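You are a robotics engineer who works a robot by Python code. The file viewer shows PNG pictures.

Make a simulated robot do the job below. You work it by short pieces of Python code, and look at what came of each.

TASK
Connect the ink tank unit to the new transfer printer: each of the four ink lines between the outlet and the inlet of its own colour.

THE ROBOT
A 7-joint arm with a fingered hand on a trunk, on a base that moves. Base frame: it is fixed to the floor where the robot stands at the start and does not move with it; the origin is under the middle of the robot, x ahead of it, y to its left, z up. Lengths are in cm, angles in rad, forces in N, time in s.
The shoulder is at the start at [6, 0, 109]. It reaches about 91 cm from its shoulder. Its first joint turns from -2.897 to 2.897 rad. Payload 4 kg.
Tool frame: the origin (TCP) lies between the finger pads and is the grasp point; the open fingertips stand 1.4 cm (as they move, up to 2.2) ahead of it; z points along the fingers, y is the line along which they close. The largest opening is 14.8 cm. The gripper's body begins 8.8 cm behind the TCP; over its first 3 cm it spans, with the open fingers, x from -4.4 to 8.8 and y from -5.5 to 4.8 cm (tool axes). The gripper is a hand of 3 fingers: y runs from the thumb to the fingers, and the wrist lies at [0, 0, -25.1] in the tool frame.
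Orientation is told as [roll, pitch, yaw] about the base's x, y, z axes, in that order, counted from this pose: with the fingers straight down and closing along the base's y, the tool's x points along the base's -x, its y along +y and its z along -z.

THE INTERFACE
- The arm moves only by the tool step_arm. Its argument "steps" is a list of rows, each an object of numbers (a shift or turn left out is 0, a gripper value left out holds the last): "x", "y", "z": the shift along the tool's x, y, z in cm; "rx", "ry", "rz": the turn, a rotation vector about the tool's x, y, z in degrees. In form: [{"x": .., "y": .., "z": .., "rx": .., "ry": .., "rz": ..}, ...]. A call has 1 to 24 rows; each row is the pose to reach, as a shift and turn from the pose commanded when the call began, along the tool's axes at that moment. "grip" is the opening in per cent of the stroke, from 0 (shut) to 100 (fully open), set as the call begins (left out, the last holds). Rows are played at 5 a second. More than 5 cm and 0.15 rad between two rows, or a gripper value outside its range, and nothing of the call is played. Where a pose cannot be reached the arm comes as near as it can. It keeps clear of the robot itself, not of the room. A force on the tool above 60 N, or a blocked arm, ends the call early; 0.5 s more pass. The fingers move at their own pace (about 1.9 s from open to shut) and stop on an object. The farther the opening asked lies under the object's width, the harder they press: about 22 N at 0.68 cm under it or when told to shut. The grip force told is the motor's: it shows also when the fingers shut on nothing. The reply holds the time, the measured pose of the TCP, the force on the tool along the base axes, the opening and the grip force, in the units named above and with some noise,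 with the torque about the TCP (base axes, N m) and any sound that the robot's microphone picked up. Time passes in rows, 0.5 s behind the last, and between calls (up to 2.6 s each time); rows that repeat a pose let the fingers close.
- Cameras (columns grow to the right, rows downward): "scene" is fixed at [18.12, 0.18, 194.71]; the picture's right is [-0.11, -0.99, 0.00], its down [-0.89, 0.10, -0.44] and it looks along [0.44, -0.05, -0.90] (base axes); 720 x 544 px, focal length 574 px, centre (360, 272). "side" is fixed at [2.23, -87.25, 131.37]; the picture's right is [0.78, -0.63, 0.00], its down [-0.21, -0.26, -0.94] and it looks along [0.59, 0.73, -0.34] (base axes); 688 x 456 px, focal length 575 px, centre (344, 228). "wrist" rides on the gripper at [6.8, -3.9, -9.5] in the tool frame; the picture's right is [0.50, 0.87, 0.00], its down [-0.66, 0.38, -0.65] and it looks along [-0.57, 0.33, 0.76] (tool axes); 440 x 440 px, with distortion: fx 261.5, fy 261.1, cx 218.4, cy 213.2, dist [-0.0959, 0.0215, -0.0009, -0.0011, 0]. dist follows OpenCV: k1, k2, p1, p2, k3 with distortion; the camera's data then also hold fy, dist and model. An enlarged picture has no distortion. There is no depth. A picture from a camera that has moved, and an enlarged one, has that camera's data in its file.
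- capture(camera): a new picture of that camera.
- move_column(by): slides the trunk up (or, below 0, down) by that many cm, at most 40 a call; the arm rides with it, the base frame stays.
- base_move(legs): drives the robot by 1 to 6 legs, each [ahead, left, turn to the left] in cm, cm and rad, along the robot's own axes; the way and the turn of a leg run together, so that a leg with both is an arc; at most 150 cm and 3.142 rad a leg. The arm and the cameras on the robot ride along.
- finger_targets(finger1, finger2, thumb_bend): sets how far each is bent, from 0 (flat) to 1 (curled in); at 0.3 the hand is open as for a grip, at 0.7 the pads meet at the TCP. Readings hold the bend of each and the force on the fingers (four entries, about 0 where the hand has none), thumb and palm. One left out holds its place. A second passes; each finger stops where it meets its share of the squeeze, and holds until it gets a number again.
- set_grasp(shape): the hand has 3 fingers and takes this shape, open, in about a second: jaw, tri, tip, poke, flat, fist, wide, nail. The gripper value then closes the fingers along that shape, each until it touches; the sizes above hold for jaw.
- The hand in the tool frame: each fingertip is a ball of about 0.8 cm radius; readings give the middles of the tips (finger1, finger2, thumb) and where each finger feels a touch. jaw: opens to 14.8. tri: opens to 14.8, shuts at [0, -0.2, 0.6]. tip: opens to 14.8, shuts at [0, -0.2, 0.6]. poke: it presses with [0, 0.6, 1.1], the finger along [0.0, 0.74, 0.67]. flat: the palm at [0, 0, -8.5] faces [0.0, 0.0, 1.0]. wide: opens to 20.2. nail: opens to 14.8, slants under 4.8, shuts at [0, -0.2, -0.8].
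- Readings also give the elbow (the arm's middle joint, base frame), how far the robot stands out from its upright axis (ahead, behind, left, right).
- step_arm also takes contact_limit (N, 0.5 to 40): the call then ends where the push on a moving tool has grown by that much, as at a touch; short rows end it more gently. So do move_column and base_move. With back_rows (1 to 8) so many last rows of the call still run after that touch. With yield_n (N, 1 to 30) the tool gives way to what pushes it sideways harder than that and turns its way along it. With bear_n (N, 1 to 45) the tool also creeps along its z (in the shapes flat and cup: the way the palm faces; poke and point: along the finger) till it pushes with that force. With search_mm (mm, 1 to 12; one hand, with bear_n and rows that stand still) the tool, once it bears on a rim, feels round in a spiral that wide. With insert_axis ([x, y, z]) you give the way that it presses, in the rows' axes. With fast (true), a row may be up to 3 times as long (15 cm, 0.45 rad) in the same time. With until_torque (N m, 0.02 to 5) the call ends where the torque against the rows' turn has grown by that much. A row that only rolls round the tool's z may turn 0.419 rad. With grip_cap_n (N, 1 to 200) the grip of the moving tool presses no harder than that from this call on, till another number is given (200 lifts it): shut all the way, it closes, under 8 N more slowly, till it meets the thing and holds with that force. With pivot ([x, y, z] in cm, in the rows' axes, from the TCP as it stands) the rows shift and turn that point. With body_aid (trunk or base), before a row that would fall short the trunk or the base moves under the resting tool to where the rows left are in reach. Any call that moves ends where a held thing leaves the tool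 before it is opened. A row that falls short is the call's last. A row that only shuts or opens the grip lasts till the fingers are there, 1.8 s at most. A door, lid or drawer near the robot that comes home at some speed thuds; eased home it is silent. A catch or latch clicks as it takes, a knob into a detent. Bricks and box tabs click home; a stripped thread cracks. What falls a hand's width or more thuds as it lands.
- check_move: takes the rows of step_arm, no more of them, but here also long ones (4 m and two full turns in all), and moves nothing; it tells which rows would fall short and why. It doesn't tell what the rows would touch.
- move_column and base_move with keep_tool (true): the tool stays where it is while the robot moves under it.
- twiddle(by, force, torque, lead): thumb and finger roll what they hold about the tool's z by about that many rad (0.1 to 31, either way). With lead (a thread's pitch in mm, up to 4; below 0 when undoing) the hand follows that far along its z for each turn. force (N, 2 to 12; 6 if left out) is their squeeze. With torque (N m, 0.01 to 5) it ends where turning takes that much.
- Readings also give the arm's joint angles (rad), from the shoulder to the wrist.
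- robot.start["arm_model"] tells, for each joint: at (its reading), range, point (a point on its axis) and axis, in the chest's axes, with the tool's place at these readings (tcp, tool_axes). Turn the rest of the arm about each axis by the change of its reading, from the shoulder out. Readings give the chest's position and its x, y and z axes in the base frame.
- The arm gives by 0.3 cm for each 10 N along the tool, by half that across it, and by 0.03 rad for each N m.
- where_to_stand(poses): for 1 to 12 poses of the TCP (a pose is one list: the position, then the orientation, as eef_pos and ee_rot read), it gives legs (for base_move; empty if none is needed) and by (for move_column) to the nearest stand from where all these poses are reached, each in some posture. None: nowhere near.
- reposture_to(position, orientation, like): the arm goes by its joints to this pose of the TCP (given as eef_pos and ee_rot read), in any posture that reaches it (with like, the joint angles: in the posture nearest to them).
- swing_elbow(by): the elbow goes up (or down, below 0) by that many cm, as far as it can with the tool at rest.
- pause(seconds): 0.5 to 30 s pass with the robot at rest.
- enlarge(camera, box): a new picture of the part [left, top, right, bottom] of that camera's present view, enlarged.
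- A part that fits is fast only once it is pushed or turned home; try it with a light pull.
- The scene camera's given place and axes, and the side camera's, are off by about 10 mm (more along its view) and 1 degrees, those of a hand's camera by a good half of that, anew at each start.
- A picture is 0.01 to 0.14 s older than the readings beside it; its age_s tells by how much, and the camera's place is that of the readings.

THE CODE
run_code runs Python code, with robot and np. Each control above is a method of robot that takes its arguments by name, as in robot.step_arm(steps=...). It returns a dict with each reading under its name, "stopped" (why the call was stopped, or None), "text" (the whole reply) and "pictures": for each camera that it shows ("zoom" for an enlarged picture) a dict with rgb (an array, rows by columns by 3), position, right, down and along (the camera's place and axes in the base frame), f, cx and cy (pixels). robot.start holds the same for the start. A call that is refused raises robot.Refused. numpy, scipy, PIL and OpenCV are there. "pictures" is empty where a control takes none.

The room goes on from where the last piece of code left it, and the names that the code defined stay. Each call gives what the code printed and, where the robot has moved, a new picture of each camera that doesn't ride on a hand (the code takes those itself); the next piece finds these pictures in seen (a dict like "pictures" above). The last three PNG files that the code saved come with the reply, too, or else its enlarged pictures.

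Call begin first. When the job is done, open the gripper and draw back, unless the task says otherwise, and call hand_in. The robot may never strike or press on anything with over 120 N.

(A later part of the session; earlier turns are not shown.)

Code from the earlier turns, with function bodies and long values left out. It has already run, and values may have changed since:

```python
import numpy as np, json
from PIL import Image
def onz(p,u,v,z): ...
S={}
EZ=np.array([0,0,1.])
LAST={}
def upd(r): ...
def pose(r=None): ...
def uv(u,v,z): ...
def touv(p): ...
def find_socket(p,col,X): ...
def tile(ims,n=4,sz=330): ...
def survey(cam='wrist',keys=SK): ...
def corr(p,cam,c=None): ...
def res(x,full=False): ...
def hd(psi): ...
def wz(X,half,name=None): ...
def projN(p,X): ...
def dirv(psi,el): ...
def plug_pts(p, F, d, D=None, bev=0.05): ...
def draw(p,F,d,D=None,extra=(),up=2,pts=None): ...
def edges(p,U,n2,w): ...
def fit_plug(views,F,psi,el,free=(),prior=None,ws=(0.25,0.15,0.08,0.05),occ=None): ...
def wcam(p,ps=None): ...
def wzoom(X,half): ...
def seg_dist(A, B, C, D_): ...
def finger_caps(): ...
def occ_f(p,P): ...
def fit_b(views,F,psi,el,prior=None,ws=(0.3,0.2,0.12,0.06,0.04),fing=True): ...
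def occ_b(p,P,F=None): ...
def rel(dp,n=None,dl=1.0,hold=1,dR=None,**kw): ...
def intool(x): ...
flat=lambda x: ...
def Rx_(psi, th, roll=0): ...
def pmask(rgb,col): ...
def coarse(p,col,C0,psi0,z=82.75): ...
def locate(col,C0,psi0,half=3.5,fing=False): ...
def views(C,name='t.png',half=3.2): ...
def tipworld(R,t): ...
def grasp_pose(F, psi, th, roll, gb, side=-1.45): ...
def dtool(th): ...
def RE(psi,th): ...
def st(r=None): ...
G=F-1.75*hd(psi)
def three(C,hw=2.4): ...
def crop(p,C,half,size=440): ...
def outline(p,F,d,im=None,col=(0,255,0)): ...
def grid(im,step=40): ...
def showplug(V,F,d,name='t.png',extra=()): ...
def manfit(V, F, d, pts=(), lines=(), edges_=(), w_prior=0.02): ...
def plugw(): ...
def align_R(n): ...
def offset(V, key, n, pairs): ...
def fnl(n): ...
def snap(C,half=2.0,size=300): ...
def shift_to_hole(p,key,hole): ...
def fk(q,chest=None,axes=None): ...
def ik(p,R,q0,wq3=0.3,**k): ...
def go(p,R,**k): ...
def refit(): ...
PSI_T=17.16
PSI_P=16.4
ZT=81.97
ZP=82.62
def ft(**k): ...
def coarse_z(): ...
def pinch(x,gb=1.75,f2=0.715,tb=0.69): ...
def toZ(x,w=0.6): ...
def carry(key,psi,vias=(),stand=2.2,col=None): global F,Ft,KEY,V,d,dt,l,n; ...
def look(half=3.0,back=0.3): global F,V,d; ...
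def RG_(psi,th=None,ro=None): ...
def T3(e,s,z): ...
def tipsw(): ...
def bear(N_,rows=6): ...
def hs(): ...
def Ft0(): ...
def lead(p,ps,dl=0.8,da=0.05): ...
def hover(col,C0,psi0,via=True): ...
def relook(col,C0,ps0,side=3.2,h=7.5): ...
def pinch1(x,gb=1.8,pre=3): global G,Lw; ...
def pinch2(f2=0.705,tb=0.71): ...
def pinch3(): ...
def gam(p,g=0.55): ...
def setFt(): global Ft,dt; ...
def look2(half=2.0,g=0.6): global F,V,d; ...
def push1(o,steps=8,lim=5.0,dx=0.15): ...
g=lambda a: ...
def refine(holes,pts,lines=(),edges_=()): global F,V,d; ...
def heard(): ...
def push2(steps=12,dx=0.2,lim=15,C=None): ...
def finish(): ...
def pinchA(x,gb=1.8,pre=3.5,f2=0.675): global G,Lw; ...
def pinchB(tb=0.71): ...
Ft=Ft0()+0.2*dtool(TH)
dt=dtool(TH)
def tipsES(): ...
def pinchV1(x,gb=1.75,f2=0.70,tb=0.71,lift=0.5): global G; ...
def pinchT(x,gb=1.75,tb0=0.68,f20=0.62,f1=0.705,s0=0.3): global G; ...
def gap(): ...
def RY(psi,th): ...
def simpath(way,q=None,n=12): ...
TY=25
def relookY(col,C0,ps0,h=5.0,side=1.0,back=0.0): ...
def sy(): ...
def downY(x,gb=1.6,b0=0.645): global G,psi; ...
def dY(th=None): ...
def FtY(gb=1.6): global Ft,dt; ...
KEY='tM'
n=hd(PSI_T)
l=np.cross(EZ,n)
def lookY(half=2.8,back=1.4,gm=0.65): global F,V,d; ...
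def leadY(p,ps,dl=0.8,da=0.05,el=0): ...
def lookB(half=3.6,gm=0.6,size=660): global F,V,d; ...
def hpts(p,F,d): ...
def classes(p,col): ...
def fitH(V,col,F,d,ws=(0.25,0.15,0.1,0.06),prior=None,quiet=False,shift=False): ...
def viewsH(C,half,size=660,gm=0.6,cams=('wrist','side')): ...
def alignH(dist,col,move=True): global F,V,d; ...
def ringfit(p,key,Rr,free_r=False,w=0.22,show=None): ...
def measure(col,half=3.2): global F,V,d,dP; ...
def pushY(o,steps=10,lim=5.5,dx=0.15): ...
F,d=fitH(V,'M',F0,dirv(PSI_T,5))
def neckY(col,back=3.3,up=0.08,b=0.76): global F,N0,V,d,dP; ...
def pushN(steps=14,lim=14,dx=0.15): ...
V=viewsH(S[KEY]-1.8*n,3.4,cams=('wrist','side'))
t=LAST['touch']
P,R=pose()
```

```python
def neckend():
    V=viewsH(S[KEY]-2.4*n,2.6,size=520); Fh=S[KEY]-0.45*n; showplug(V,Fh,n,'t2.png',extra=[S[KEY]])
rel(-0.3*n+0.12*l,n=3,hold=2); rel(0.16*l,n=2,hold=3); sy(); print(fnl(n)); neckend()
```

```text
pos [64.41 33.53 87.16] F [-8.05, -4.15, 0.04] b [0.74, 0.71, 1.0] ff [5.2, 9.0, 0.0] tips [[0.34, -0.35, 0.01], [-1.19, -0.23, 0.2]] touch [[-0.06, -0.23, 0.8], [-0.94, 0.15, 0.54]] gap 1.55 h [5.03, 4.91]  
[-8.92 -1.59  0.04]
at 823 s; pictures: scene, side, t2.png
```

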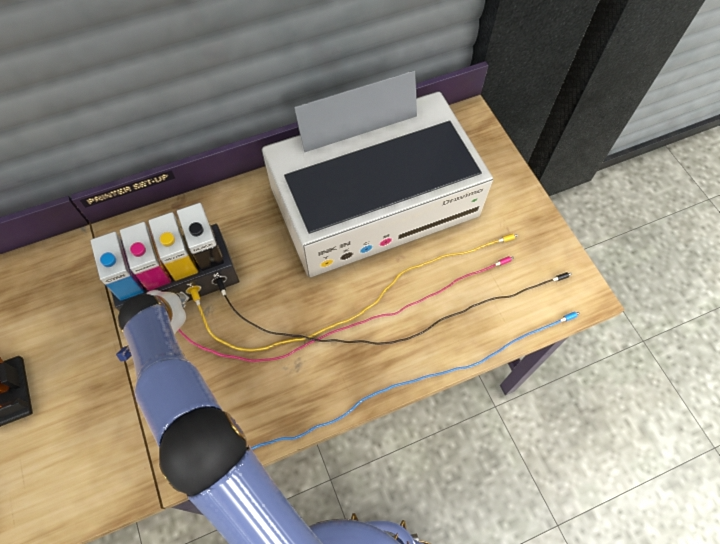

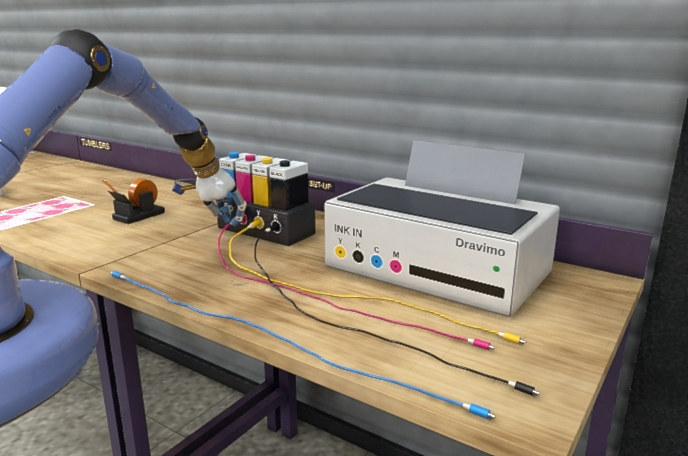

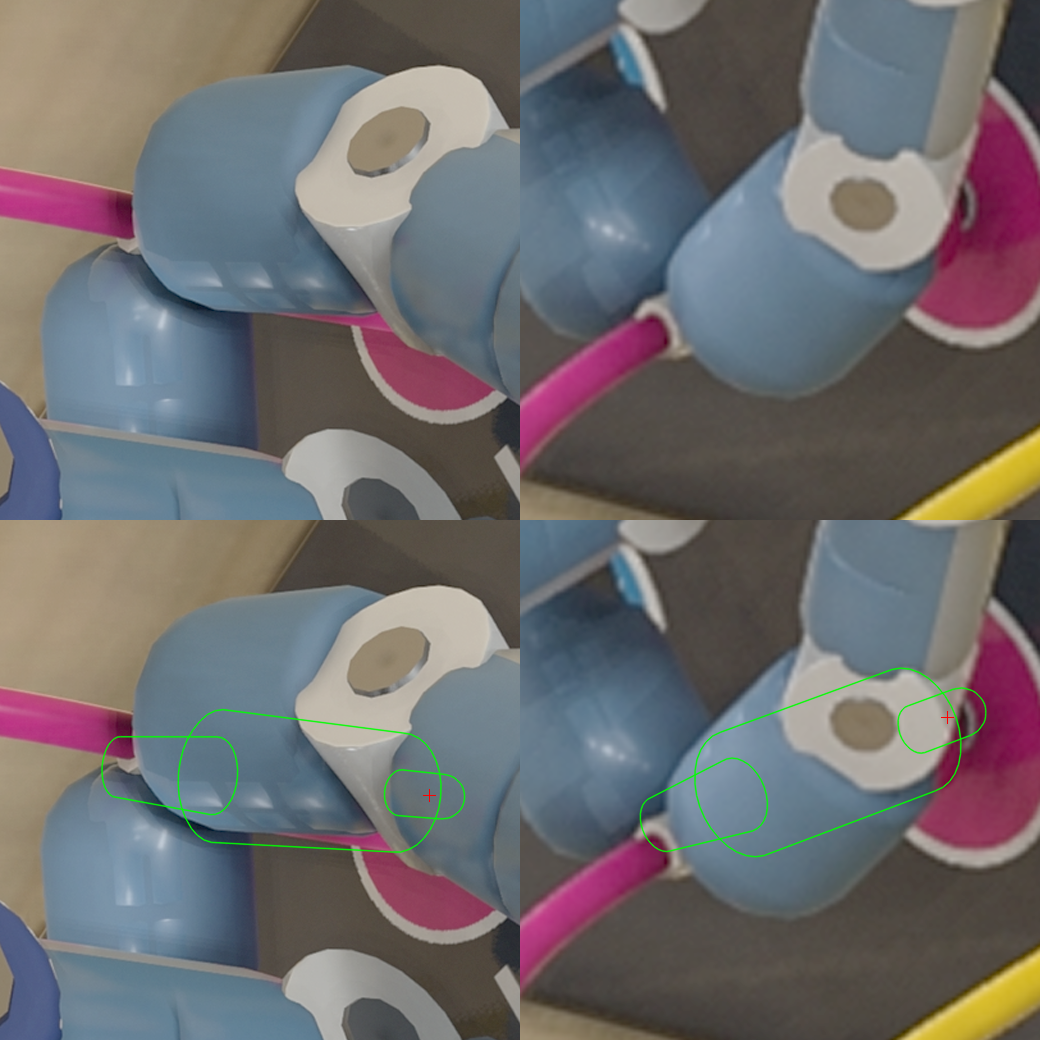

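```python
def pushN(steps=14,lim=14,dx=0.15):
    C=S[KEY]-2.0*n; ims=[]; snapped=False
    for i in range(steps):
        rel(dx*n,n=2,hold=3,contact_limit=10); t=tipsw(); m=(t[0]+t[1])/2-S[KEY]
        print(i,fnl(n),'tips at',np.array([m@n,m@l,m[2]]),'gap %.2f'%np.linalg.norm(t[0]-t[1]),LAST['bend'][:2],LAST['finger forces'][:2],heard(),LAST['stopped'] or ''); ims.append(g(snap(C,2.8,260)))
        if any('snap' in h or 'click' in h for h in heard()): snapped=True
        if LAST['stopped'] or fnl(n)[0]<-lim or (snapped and fnl(n)[0]<-10) or min(LAST['finger forces'][:2])<2 or np.linalg.norm(t[0]-t[1])>2.3: break
    Image.fromarray(tile(ims[-10:],min(5,len(ims)),260)).save('t.png'); return snapped
rel(0.25*EZ,n=3,hold=3); print(fnl(n),heard())
print(pushN(steps=7,lim=15)); neckend()
```

```text
[-9.21 -1.   -0.27] []
0 [-11.14  -0.85   0.41] tips at [-3.61  0.11  0.35] gap 1.76 [0.74, 0.71] [6.1, 10.0] [] 
1 [-12.41  -1.3    0.4 ] tips at [-3.68  0.31  0.46] gap 1.79 [0.74, 0.71] [6.8, 10.6] [] 
2 [-10.22  -1.32   0.5 ] tips at [-3.5   0.21  0.49] gap 1.74 [0.74, 0.71] [6.1, 9.3] [] 
3 [-11.6   -1.59   0.63] tips at [-3.17  0.24  0.58] gap 1.74 [0.74, 0.71] [5.9, 10.4] ['heard: snap'] 
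True
at 829 s; pictures: scene, side, t.png, t2.png
```

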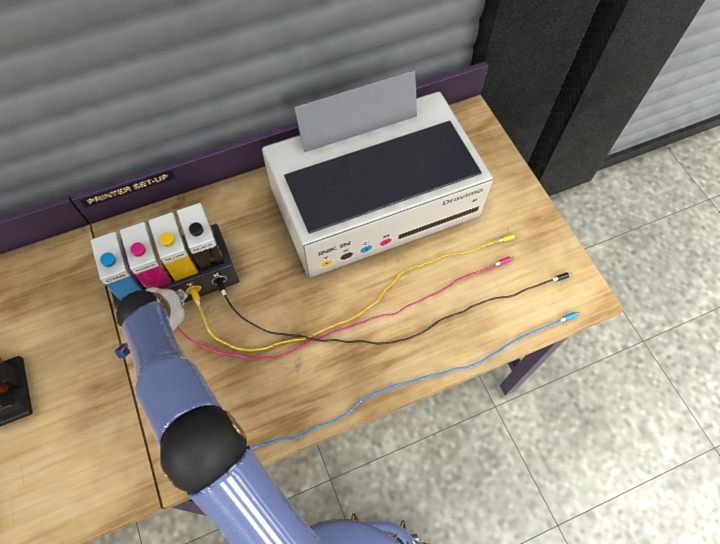

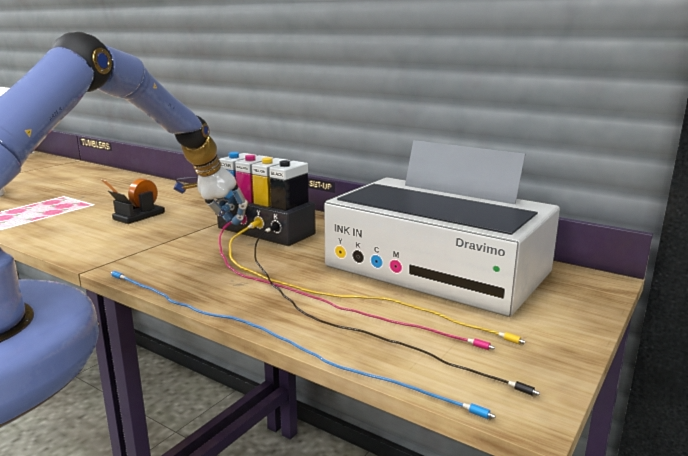

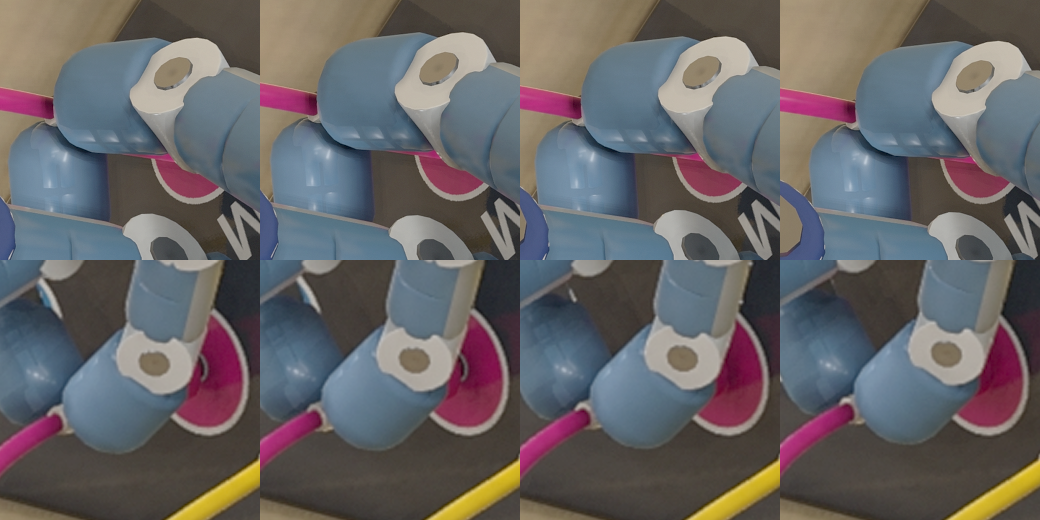

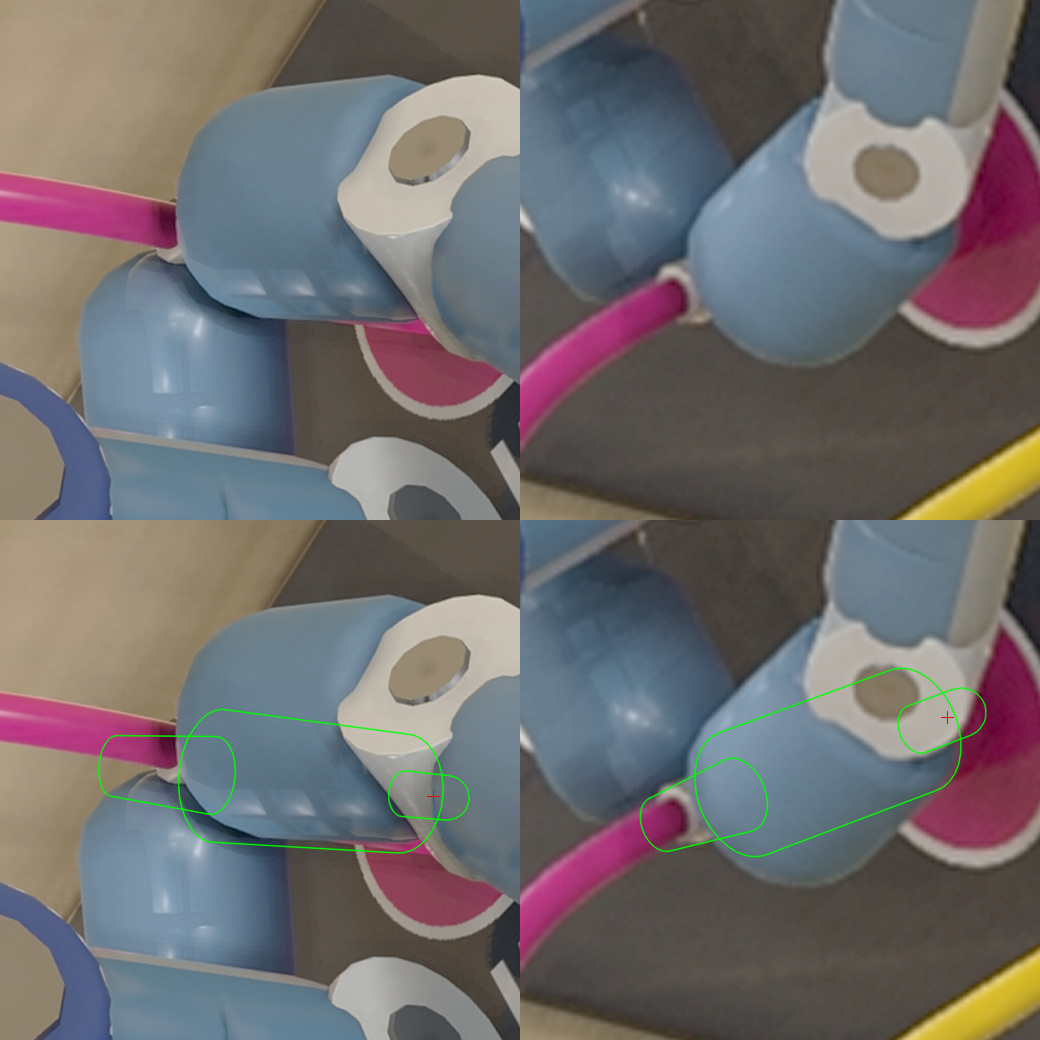

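```python
def finishY(col):
    global F,d,V
    for i in range(16):
        rel(-0.15*n,n=2,hold=2); print(fnl(n)[0].round(1),end=' ')
        if fnl(n)[0]>2.5 or LAST['stopped']: break
    print(heard(),LAST['stopped']); rel(0.15*n,n=2,hold=1)
    ft(finger1=0.63,finger2=0.63); sy()
    rel(2.2*EZ-0.8*n,n=5,contact_limit=3); upd(robot.pause(seconds=0.5)); sy()
    F0=S[KEY]-0.02*n; V=viewsH(F0-1.4*n,3.2); V=[ringfit(p,KEY,1.40)[0] for p in V]; F,d=fitH(V,col,F0,n)
    rel(4*EZ-1.5*n,dl=1,contact_limit=3); sy()
finishY('M')
```

```text
-8.3 -7.1 -5.7 -5.2 -4.3 -2.8 -1.6 -0.5 -0.6 2.0 [] stopped in row 3: the held thing left the tool; the commanded pose is now the measured one
pos [64.06 33.31 87.11] F [-0.16, -0.89, 0.32] b [0.62, 0.63, 1.0] ff [0.1, 0.0, 0.1] tips [[1.79, 1.02, 0.69], [-1.91, 1.03, 0.53]] touch [None, None] gap 3.70 h [4.95, 5.1]  
pos [63.25 33.08 89.32] F [0.15, 0.11, -0.02] b [0.63, 0.63, 1.0] ff [0.0, 0.0, 0.1] tips [[1.79, 1.09, 0.61], [-1.89, 1.15, 0.6]] touch [None, None] gap 3.68 h [7.27, 7.29]  
ring tM [-0.1   0.06  0.  ] 30
ring tM [ 0.01 -0.01  0.  ] 58
fitH [67.61 34.   86.42 14.54  3.27] sd [0.01 0.01 0.01 0.25 0.21] n [46, 40] pin tip (ahead,left,up) [ 0.77 -0.01  0.02]
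pos [61.86 32.65 93.42] F [0.5, -0.4, -0.7] b [0.63, 0.63, 1.0] ff [0.0, 0.1, 0.0] tips [[1.79, 1.09, 0.61], [-1.89, 1.15, 0.6]] touch [None, None] gap 3.68 h [11.37, 11.39]
at 846 s; pictures: scene, side, loc.png
```

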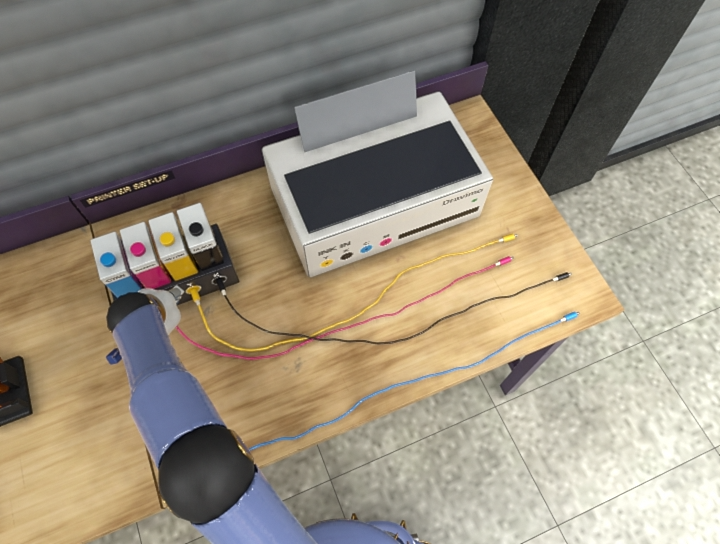

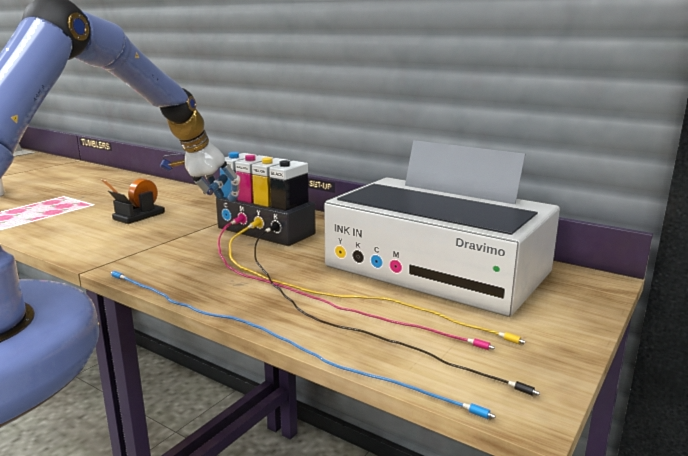

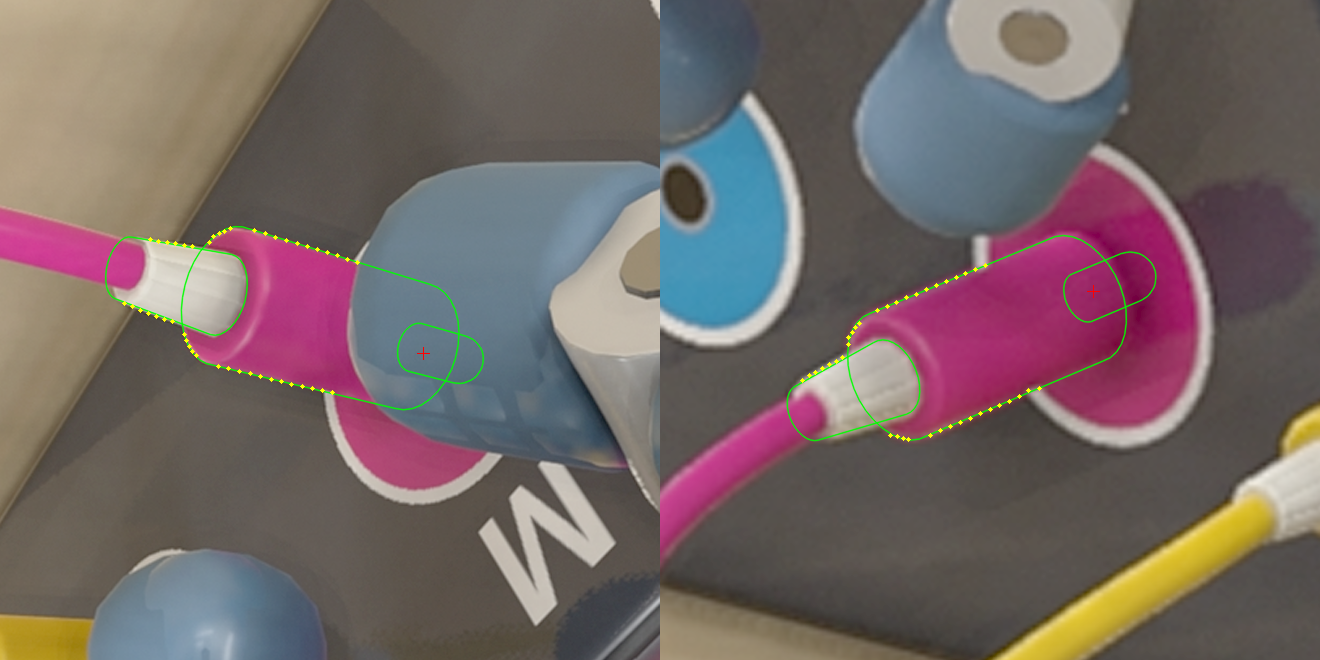

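```python
def verify(keys,cams=('wrist','side','scene'),name='t.png'):
    global KEY,n,l
    K0=KEY; out=[]
    for k in keys:
        KEY=k; n=hd(PSI_T if k[0]=='t' else PSI_P); l=np.cross(EZ,n); F0=S[k]-0.08*n; VV=[]
        for cam in cams:
            try: VV+=viewsH(F0-1.4*n,3.0,size=440,cams=(cam,))
            except Exception as e: print(k,cam,'no view')
        try:
            VV=[ringfit(p,k,1.40)[0] for p in VV]; print(k,end=' '); fitH(VV,k[1],F0,n); out.append(np.array(Image.open('loc.png')))
        except Exception as e: print(k,e)
    W=max(o.shape[1] for o in out); Image.fromarray(np.vstack([np.pad(o,((0,0),(0,W-o.shape[1]),(0,0))) for o in out])).save(name)
    KEY=K0; n=hd(PSI_T if KEY[0]=='t' else PSI_P); l=np.cross(EZ,n)
verify(['tM','tY','tK'])
import os; os.remove('loc.png')
```

```text
ring tM [0.05 0.04 0.  ] 63
ring tM [ 0.01 -0.01  0.  ] 77
ring: too few
tM fitH [67.6  33.98 86.43 14.55  3.22] sd [0.01 0.01 0.01 0.22 0.22] n [48, 40, 0] pin tip (ahead,left,up) [ 0.76 -0.02  0.02]
ring tY [0.04 0.05 0.  ] 77
ring tY [ 0.01 -0.   -0.  ] 78
ring tY [-0.01 -0.   -0.  ] 77
tY fitH [69.25 28.71 86.45 17.79  2.3 ] sd [0.   0.   0.01 0.13 0.19] n [51, 38, 52] pin tip (ahead,left,up) [0.78 0.01 0.03]
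ring tK [0.05 0.07 0.  ] 10
ring tK [ 0.01  0.   -0.  ] 58
ring tK [-0.02 -0.   -0.  ] 17
tK fitH [70.96 23.47 86.44 17.78  0.28] sd [0.03 0.01 0.01 0.17 0.26] n [9, 13, 35] pin tip (ahead,left,up) [ 0.87  0.01 -0.01]
at 846 s; pictures: t.png
```

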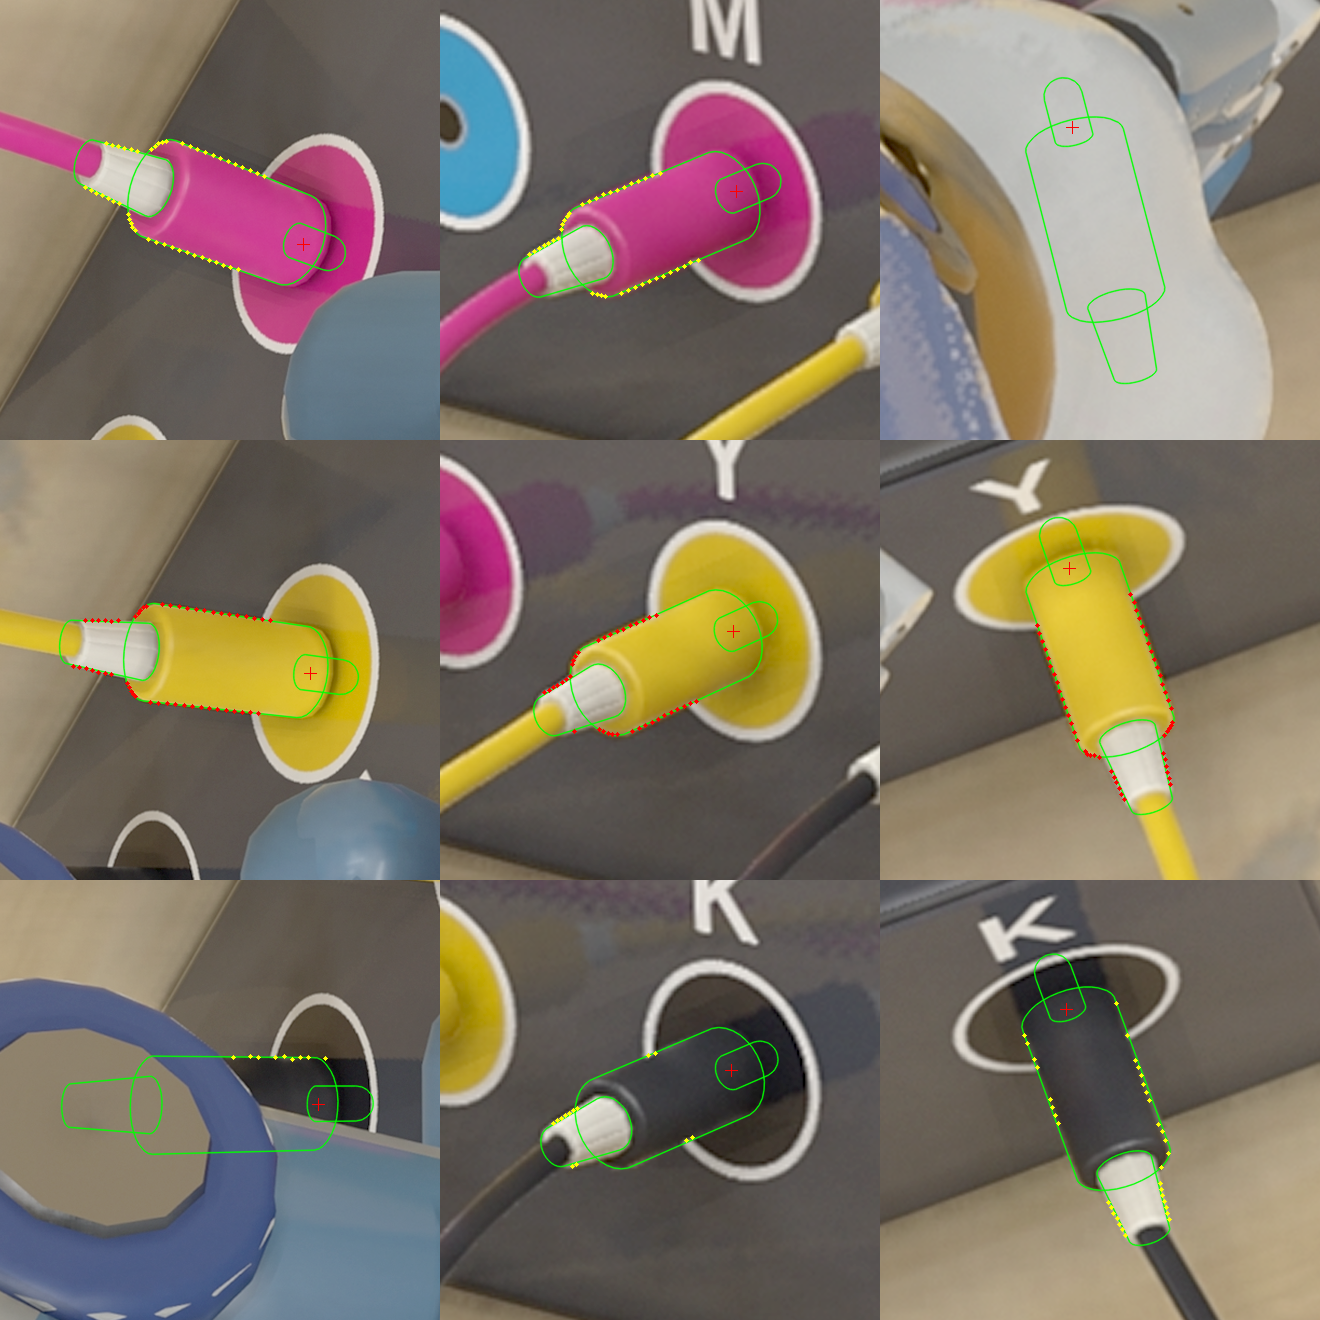

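```python
C0=np.array([34.2,27.4,ZP]); ps0=106
ft(finger1=0.62,finger2=0.62)
go(uv(55,18,ZT+12),RY(60,TY),dl=2.5,da=0.1); print(LAST['joint angles'],LAST['elbow'])
go(C0+10*EZ,RY(ps0,TY),dl=2.5,da=0.1); print(LAST['joint angles'],LAST['elbow'])
KEY='tC'
x=relookY('C',C0,ps0,h=5,side=1.0,back=0.8); print(LAST['joint angles'])
```

```text
[-0.194, 0.506, 0.463, 1.913, -0.051, 0.377, -0.447] [24.61, 5.36, 136.84]
[0.363, 0.539, 1.023, 2.211, -0.075, 0.497, -1.223] [24.79, -3.65, 136.9]
plug C [ 33.92  28.7   82.54 106.73   0.  ] iou 0.74 sd [0.01 0.03 0.02 0.14 0.  ]
front at [40.4  18.31 82.62]
[0.326, 0.63, 0.909, 2.285, -0.152, 0.354, -1.248]
at 854 s; pictures: scene, side, w.png, loc.png
```

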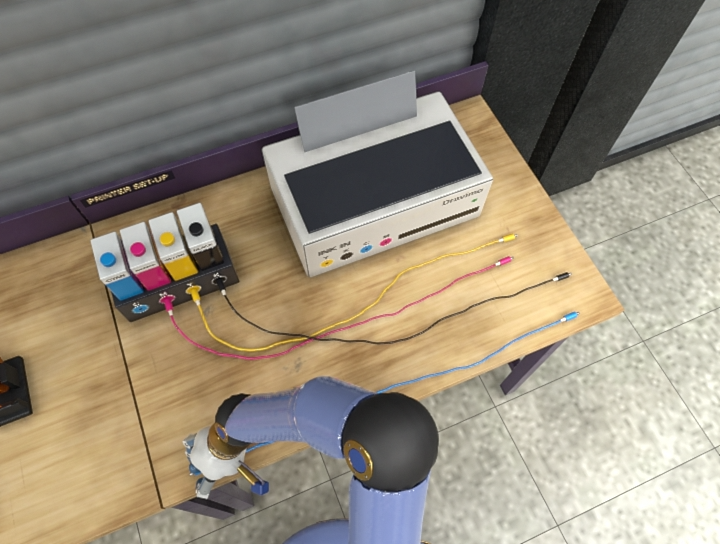

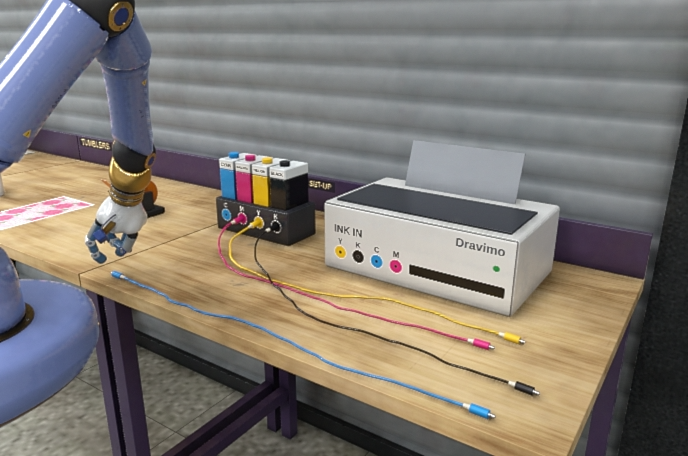

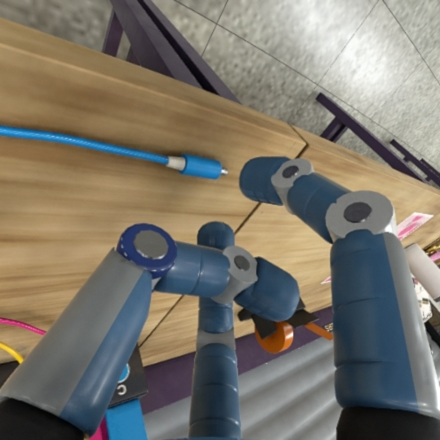

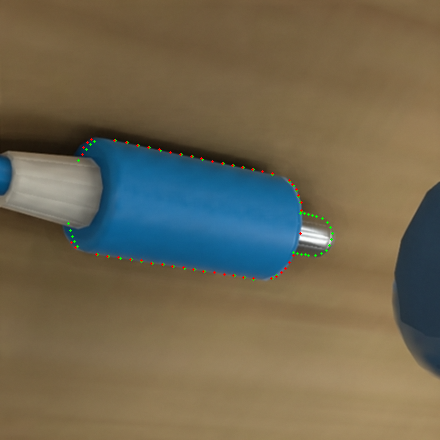

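```python
def pickY(x,gb=1.7):
    ims=downY(x,gb=gb)
    ft(finger1=0.72,finger2=0.72); upd(robot.pause(seconds=0.5)); sy(); ims.append(snap(G,3,330))
    rel([0,0,0.5],n=3,hold=3); sy()
    rel([0,0,-0.5],n=10,contact_limit=1.0); sy()
    ft(finger1=0.77,finger2=0.77); upd(robot.pause(seconds=0.5)); sy()
    rel([0,0,0.7],n=3,hold=3); sy(); ims.append(snap(G+0.6*EZ,3,330))
    Image.fromarray(g(np.hstack(ims))).save('t.png')
def fitHeld(col,gb=1.7,cams=('wrist','side')):
    global F,d,V
    FtY(gb); F,d=plugw(); F=F-0.15*EZ; V=viewsH(F-1.3*d,3.0,cams=cams); F,d=fitH(V,col,F,d,ws=(0.3,0.2,0.15,0.1,0.06)); setFt(); print('Ft',Ft,dt)
pickY(x); fitHeld('C')
```

```text
pos [34.57 26.11 84.05] F [0.09, 0.18, 0.21] b [0.64, 0.64, 1.0] ff [0.1, 0.0, 0.1] tips [[1.65, 1.04, 0.55], [-1.76, 0.93, 0.63]] touch [None, None] gap 3.41 h [2.02, 1.9]  
pos [34.65 26.22 83.24] F [-0.3, -0.2, 1.5] b [0.64, 0.65, 1.0] ff [0.7, 0.7, 0.1] tips [[1.65, 1.04, 0.55], [-1.62, 0.89, 0.54]] touch [[1.85, 0.53, 1.41], [-1.67, 0.43, 1.55]] gap 3.27 h [1.21, 1.16] STOP stopped in row 15: the force on the tool changed by as much  
pos [34.59 26.01 83.3 ] F [0.49, 0.42, 6.03] b [0.66, 0.66, 1.0] ff [3.1, 4.2, 0.1] tips [[1.25, 0.74, 0.65], [-1.35, 0.69, 0.73]] touch [[1.26, 0.32, 1.42], [-1.2, 0.43, 1.38]] gap 2.60 h [1.06, 0.96]  
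pos [34.6  25.99 83.65] F [-0.9, -0.2, 0.1] b [0.65, 0.66, 1.0] ff [0.2, 0.5, 0.0] tips [[1.44, 0.55, 0.82], [-1.17, 0.5, 0.82]] touch [None, [-0.48, 0.38, 0.96]] gap 2.61 h [1.17, 1.15] STOP stopped in row 4: the held thing left the tool; the commande 
pos [34.56 25.95 83.66] F [-0.5, -0.2, 4.3] b [0.65, 0.66, 1.0] ff [1.9, 2.9, 0.0] tips [[1.37, 0.53, 0.86], [-1.13, 0.48, 0.93]] touch [[0.78, 0.38, 1.13], [-0.85, 0.15, 1.44]] gap 2.50 h [1.14, 1.05] STOP stopped in row 2: the force on the tool changed by as much a 
pos [34.55 25.97 83.66] F [-0.86, 0.0, 1.61] b [0.68, 0.67, 1.0] ff [5.4, 5.2, 0.0] tips [[1.15, 0.38, 0.78], [-1.19, 0.38, 0.81]] touch [[0.56, 0.3, 1.01], [-0.52, 0.29, 0.99]] gap 2.34 h [1.15, 1.12]  
pos [34.55 25.92 84.29] F [-0.12, 0.17, -0.02] b [0.68, 0.67, 1.0] ff [4.3, 4.6, 0.0] tips [[1.15, 0.38, 0.78], [-1.19, 0.38, 0.81]] touch [[0.58, 0.19, 1.01], [-0.56, 0.23, 1.01]] gap 2.34 h [1.78, 1.75]  
fitH [ 33.88  28.4   83.08 107.49  -2.24] sd [0.05 0.03 0.05 1.26 1.12] n [36, 31] pin tip (ahead,left,up) [-34.02   0.02  -3.41]
Ft [-0.07  1.81  2.19] [0.01 0.89 0.46]
at 870 s; pictures: scene, side, t.png, loc.png
```

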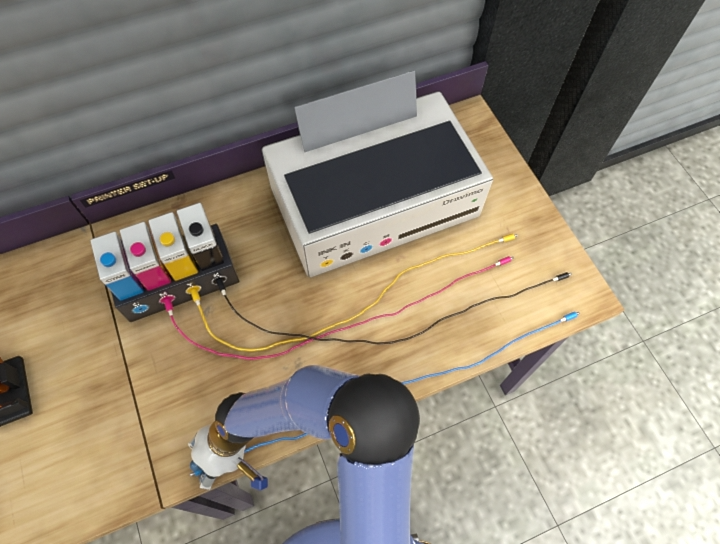

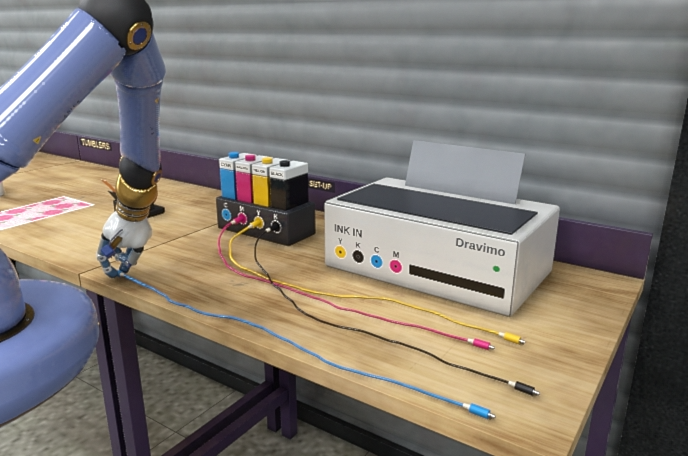

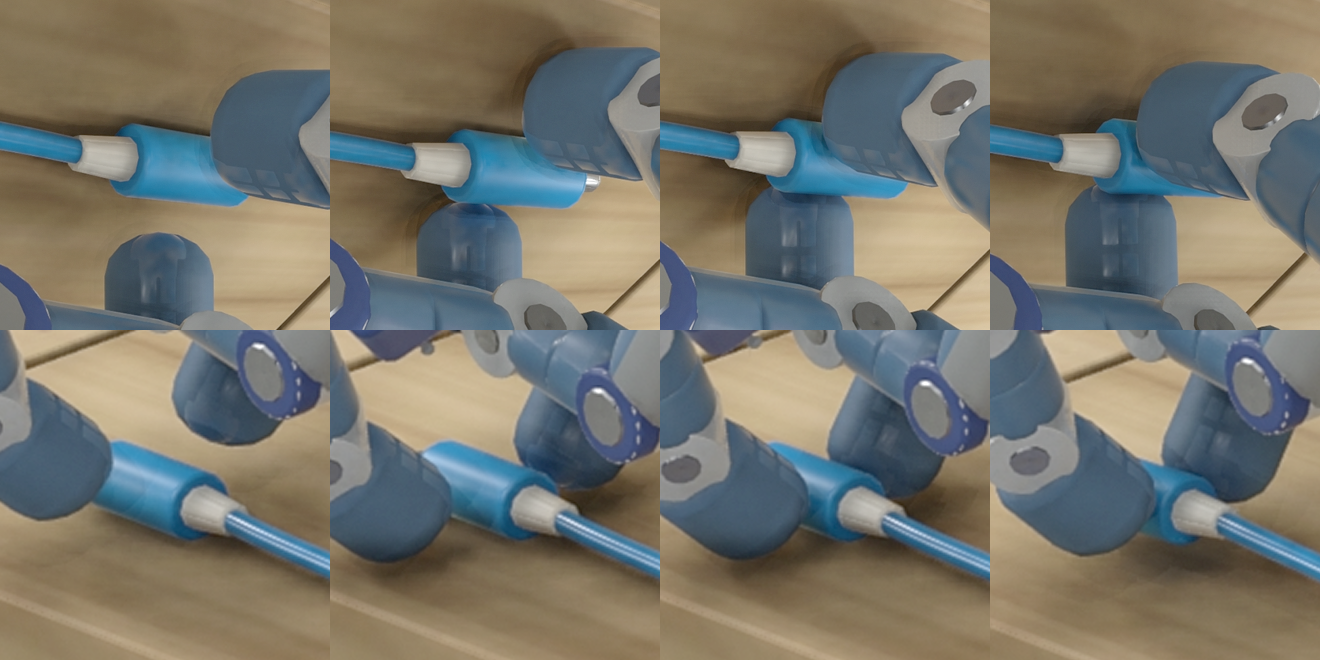

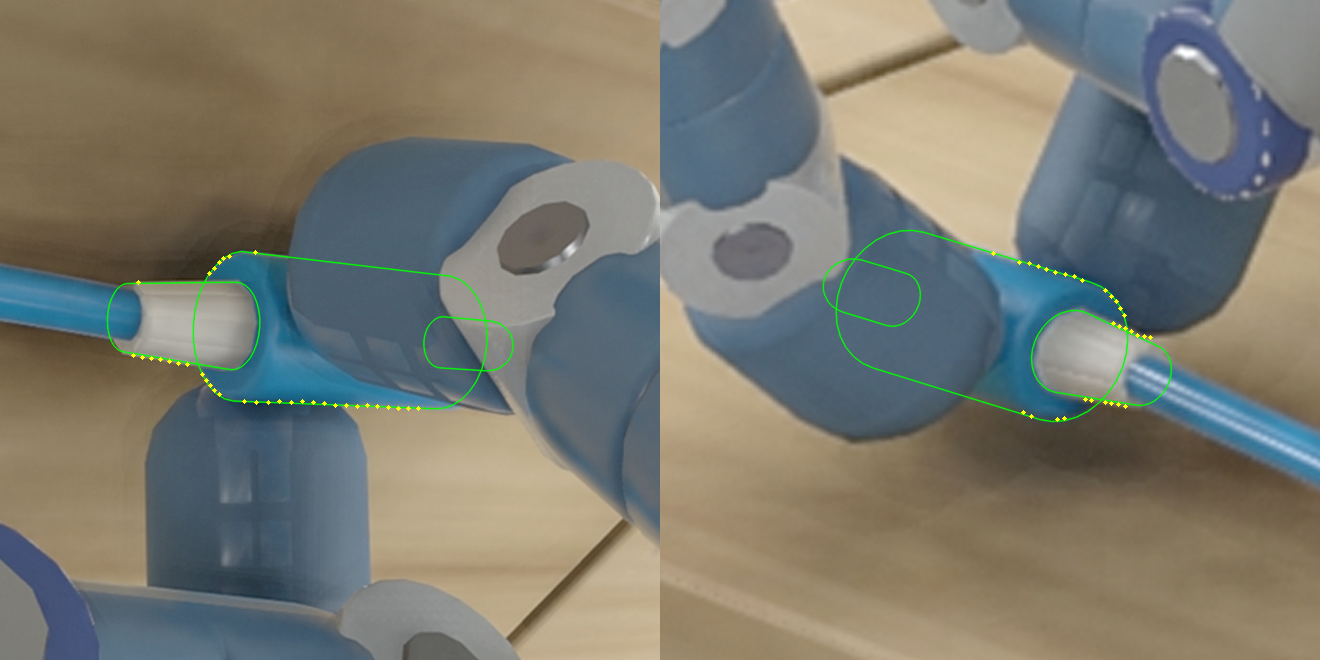

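```python
sc=corr(seen['scene'],'scene'); print('dispenser corners',touv(onz(sc,33,412,ZT)),touv(onz(sc,22,358,ZT+2)))
z=ZP+0.7
for u_,v_,ps in [(42,26,100),(46,34,85),(55,33,55),(63,27,25),(69,20.3,17)]:
    leadY(uv(u_,v_,z),ps,dl=1.0); print(LAST['joint angles'])
```

```text
dispenser corners [63.01 44.75 81.97] [73.87 44.42 83.97]
STOPPED stopped in row 6: the held thing left the tool; the commanded pose is now the measured one
Traceback (most recent call last):
  File "code135", line 4, in <module>
    leadY(uv(u_,v_,z),ps,dl=1.0); print(LAST['joint angles'])
    ~~~~~^^^^^^^^^^^^^^^^^^^^^^^
  File "code113", line 3, in leadY
    R=RY(ps,TY+el); go(p-R@Ft,R,dl=dl,da=da); sy()
                    ~~^^^^^^^^^^^^^^^^^^^^^^
  File "code52", line 7, in go
    if r['stopped']: raise RuntimeError(r['stopped'])
                     ^^^^^^^^^^^^^^^^^^^^^^^^^^^^^^^^
RuntimeError: stopped in row 6: the held thing left the tool; the commanded pose is now the measured one
at 871 s; pictures: scene, side
```

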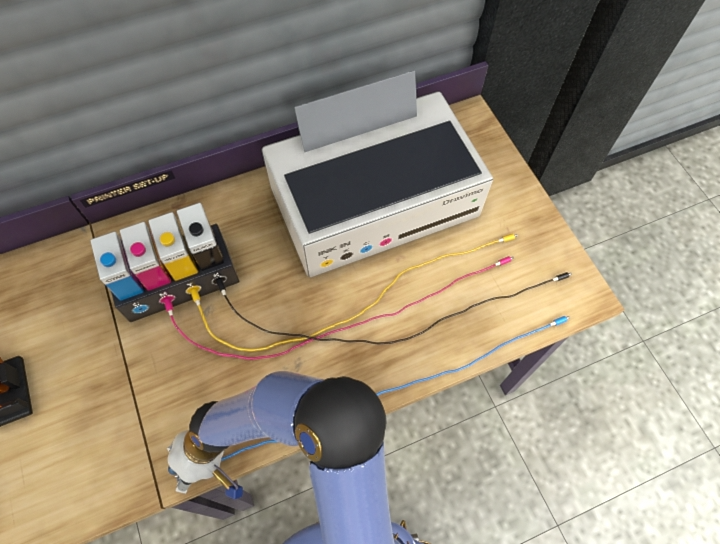

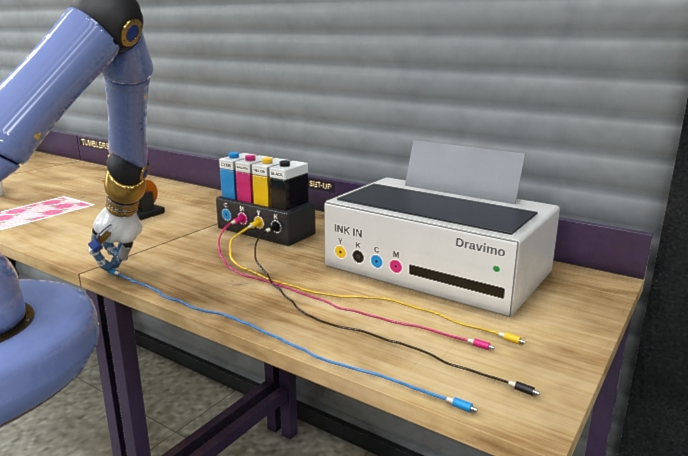

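```python
sy(); print(LAST['text'][:900])
P,R=pose(); V=viewsH(P-1*EZ-1*hd(105),4.5); Image.fromarray(np.hstack([p['rgb'] for p in V])).save('t.png')
```

```text
pos [34.19 30.01 84.36] F [0.2, -0.3, 0.0] b [0.71, 0.7, 1.0] ff [0.1, 0.1, 0.0] tips [[0.65, 0.33, 0.5], [-0.64, 0.31, 0.62]] touch [None, None] gap 1.30 h [2.08, 1.96] STOP stopped in row 6: the held thing left the tool; the commande 
time_s: 871.3
eef_pos: [34.19, 30.01, 84.36]
ee_rot: [0.435, 0.0, 0.237]
ft_force: [0.2, -0.3, 0.0]
torque: [-0.01, 0.0, 0.02]
opening: 3.81
gripper_force: 0.0
shape: fingers
bend: [0.71, 0.7, 1.0]
finger forces: [0.1, 0.1, 0.0, 0.0, 0.0, 0.0]
fingertips: [[0.65, 0.33, 0.5], [-0.64, 0.31, 0.62], [-0.05, 2.83, -4.18]]
joint angles: [0.073, 0.712, 0.752, 2.201, -0.18, 0.255, -1.124]
elbow: [30.23, 0.63, 133.06]
joints allow a turn about the tool's z of: [5.411, -2.793]
trunk travel left (down, up): [-52.5, 6.5]
robot x, y, heading: [-0.06, -0.12, 0.004]
stands out: [42.3, 28.5, 32.5, 26.1]
chest position: [0.1, 0.18, 109.06]
chest axes: [[1.0, 0.0, 0.0], [0.0, 1.0, -0.0004], [0.0, 0.0004, 1.0]]
stopped in row 6: the held thing left the tool; the commanded pose is now the measured one
at 871 s; pictures: t.png
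```

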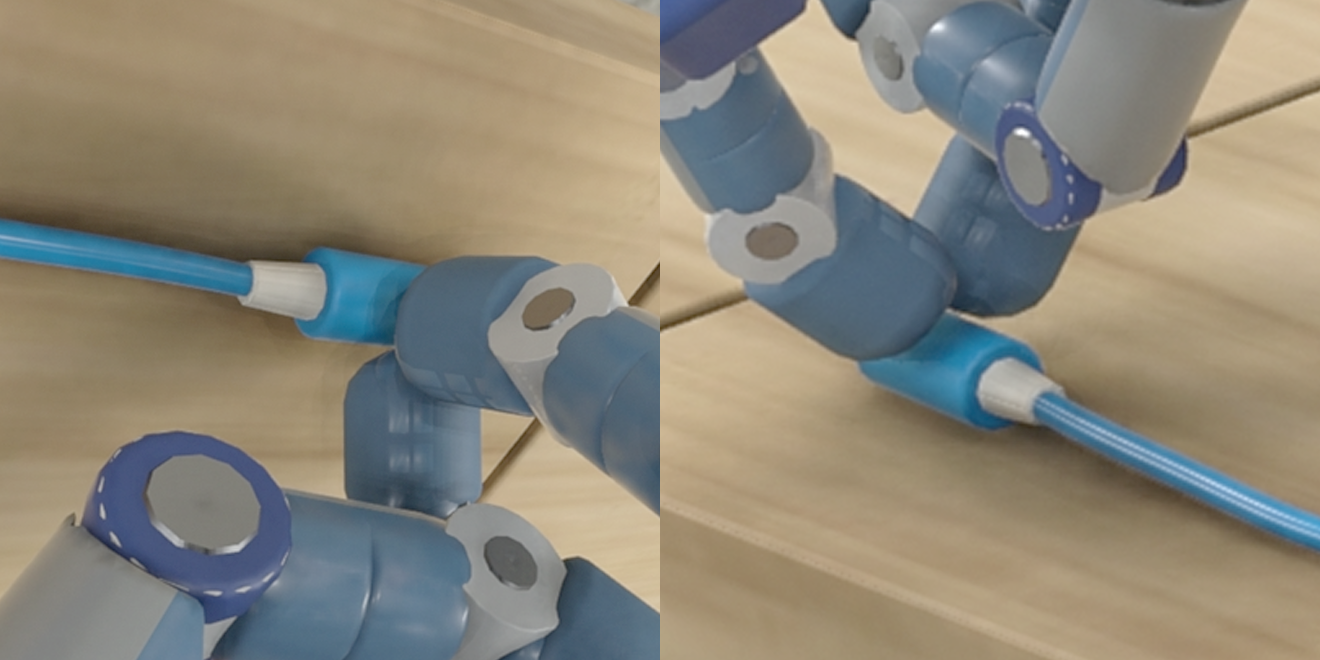

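```python
def resq(b=0.77):
    rel([0,0,-0.9],n=18,contact_limit=0.9); sy()
    ft(finger1=b,finger2=b); upd(robot.pause(seconds=0.5)); sy()
    rel([0,0,0.5],n=3,hold=3); sy()
def pickY(x,gb=1.7):
    ims=downY(x,gb=gb)
    ft(finger1=0.72,finger2=0.72); upd(robot.pause(seconds=0.5)); sy(); ims.append(snap(G,3,330))
    rel([0,0,0.45],n=3,hold=3); sy()
    for i in range(3):
        resq()
        if np.mean(LAST['finger forces'][:2])>5.7: break
    ims.append(snap(G+0.6*EZ,3,330)); Image.fromarray(g(np.hstack(ims))).save('t.png')
rel(1.5*EZ,n=3); ft(finger1=0.62,finger2=0.62)
x=relookY('C',uv(40.8,20.3,ZP),104,h=5,side=1.0,back=0.8)
pickY(x); fitHeld('C')
```

```text
plug C [ 33.66  31.28  82.71 104.78   0.  ] iou 0.76 sd [0.02 0.03 0.03 0.26 0.  ]
front at [40.97 21.   82.62]
pos [34.37 28.76 84.18] F [0.0, -0.13, -0.15] b [0.64, 0.64, 1.0] ff [0.0, 0.0, 0.0] tips [[1.66, 0.86, 0.58], [-1.69, 0.98, 0.57]] touch [None, None] gap 3.35 h [2.05, 2.11]  
pos [34.37 28.81 83.19] F [0.2, -0.3, 4.0] b [0.64, 0.64, 1.0] ff [0.3, 2.9, 0.1] tips [[1.57, 1.06, 0.68], [-1.58, 1.0, 0.6]] touch [None, [-1.73, 0.53, 1.6]] gap 3.15 h [1.06, 1.11] STOP stopped in row 17: the force on the tool changed by as much  
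pos [34.29 28.82 83.42] F [-1.59, 1.28, 7.9] b [0.67, 0.66, 1.0] ff [7.3, 6.7, 0.0] tips [[1.06, 0.64, 0.68], [-1.33, 0.77, 0.66]] touch [[0.79, 0.46, 1.16], [-1.01, 0.42, 1.19]] gap 2.39 h [1.11, 1.19]  
pos [34.36 28.82 83.71] F [-0.38, 0.08, 0.27] b [0.7, 0.66, 1.0] ff [3.8, 3.0, 0.0] tips [[0.82, 0.07, 0.58], [-1.43, 0.44, 0.81]] touch [[0.37, 0.23, 0.87], [-0.82, 0.39, 1.04]] gap 2.29 h [1.25, 1.2]  
pos [34.36 28.83 83.69] F [-0.9, 0.4, 1.9] b [0.7, 0.66, 1.0] ff [4.1, 3.5, 0.1] tips [[0.82, 0.07, 0.58], [-1.43, 0.44, 0.81]] touch [[0.28, 0.17, 0.91], [-0.75, 0.35, 1.0]] gap 2.29 h [1.23, 1.18] STOP stopped in row 3: the force on the tool changed by as much a 
pos [34.37 28.84 83.68] F [0.2, 0.36, 1.22] b [0.7, 0.67, 1.0] ff [7.9, 7.7, 0.0] tips [[0.85, 0.16, 0.52], [-1.19, 0.4, 0.71]] touch [[0.42, 0.23, 1.03], [-0.68, 0.22, 0.98]] gap 2.06 h [1.31, 1.24]  
pos [34.37 28.95 84.15] F [0.05, 0.09, -0.35] b [0.7, 0.67, 1.0] ff [7.7, 6.8, 0.1] tips [[0.85, 0.16, 0.52], [-1.19, 0.27, 0.66]] touch [[0.42, 0.22, 0.99], [-0.69, 0.22, 0.93]] gap 2.05 h [1.78, 1.7]  
fitH [ 33.91  30.83  83.19 107.44  -0.45] sd [0.08 0.05 0.08 2.15 1.86] n [30, 25] pin tip (ahead,left,up) [-33.27   2.33  -3.27]
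Ft [-0.02  1.33  1.7 ] [0.05 0.9  0.44]
at 893 s; pictures: scene, side, w.png, t.png, loc.png
```

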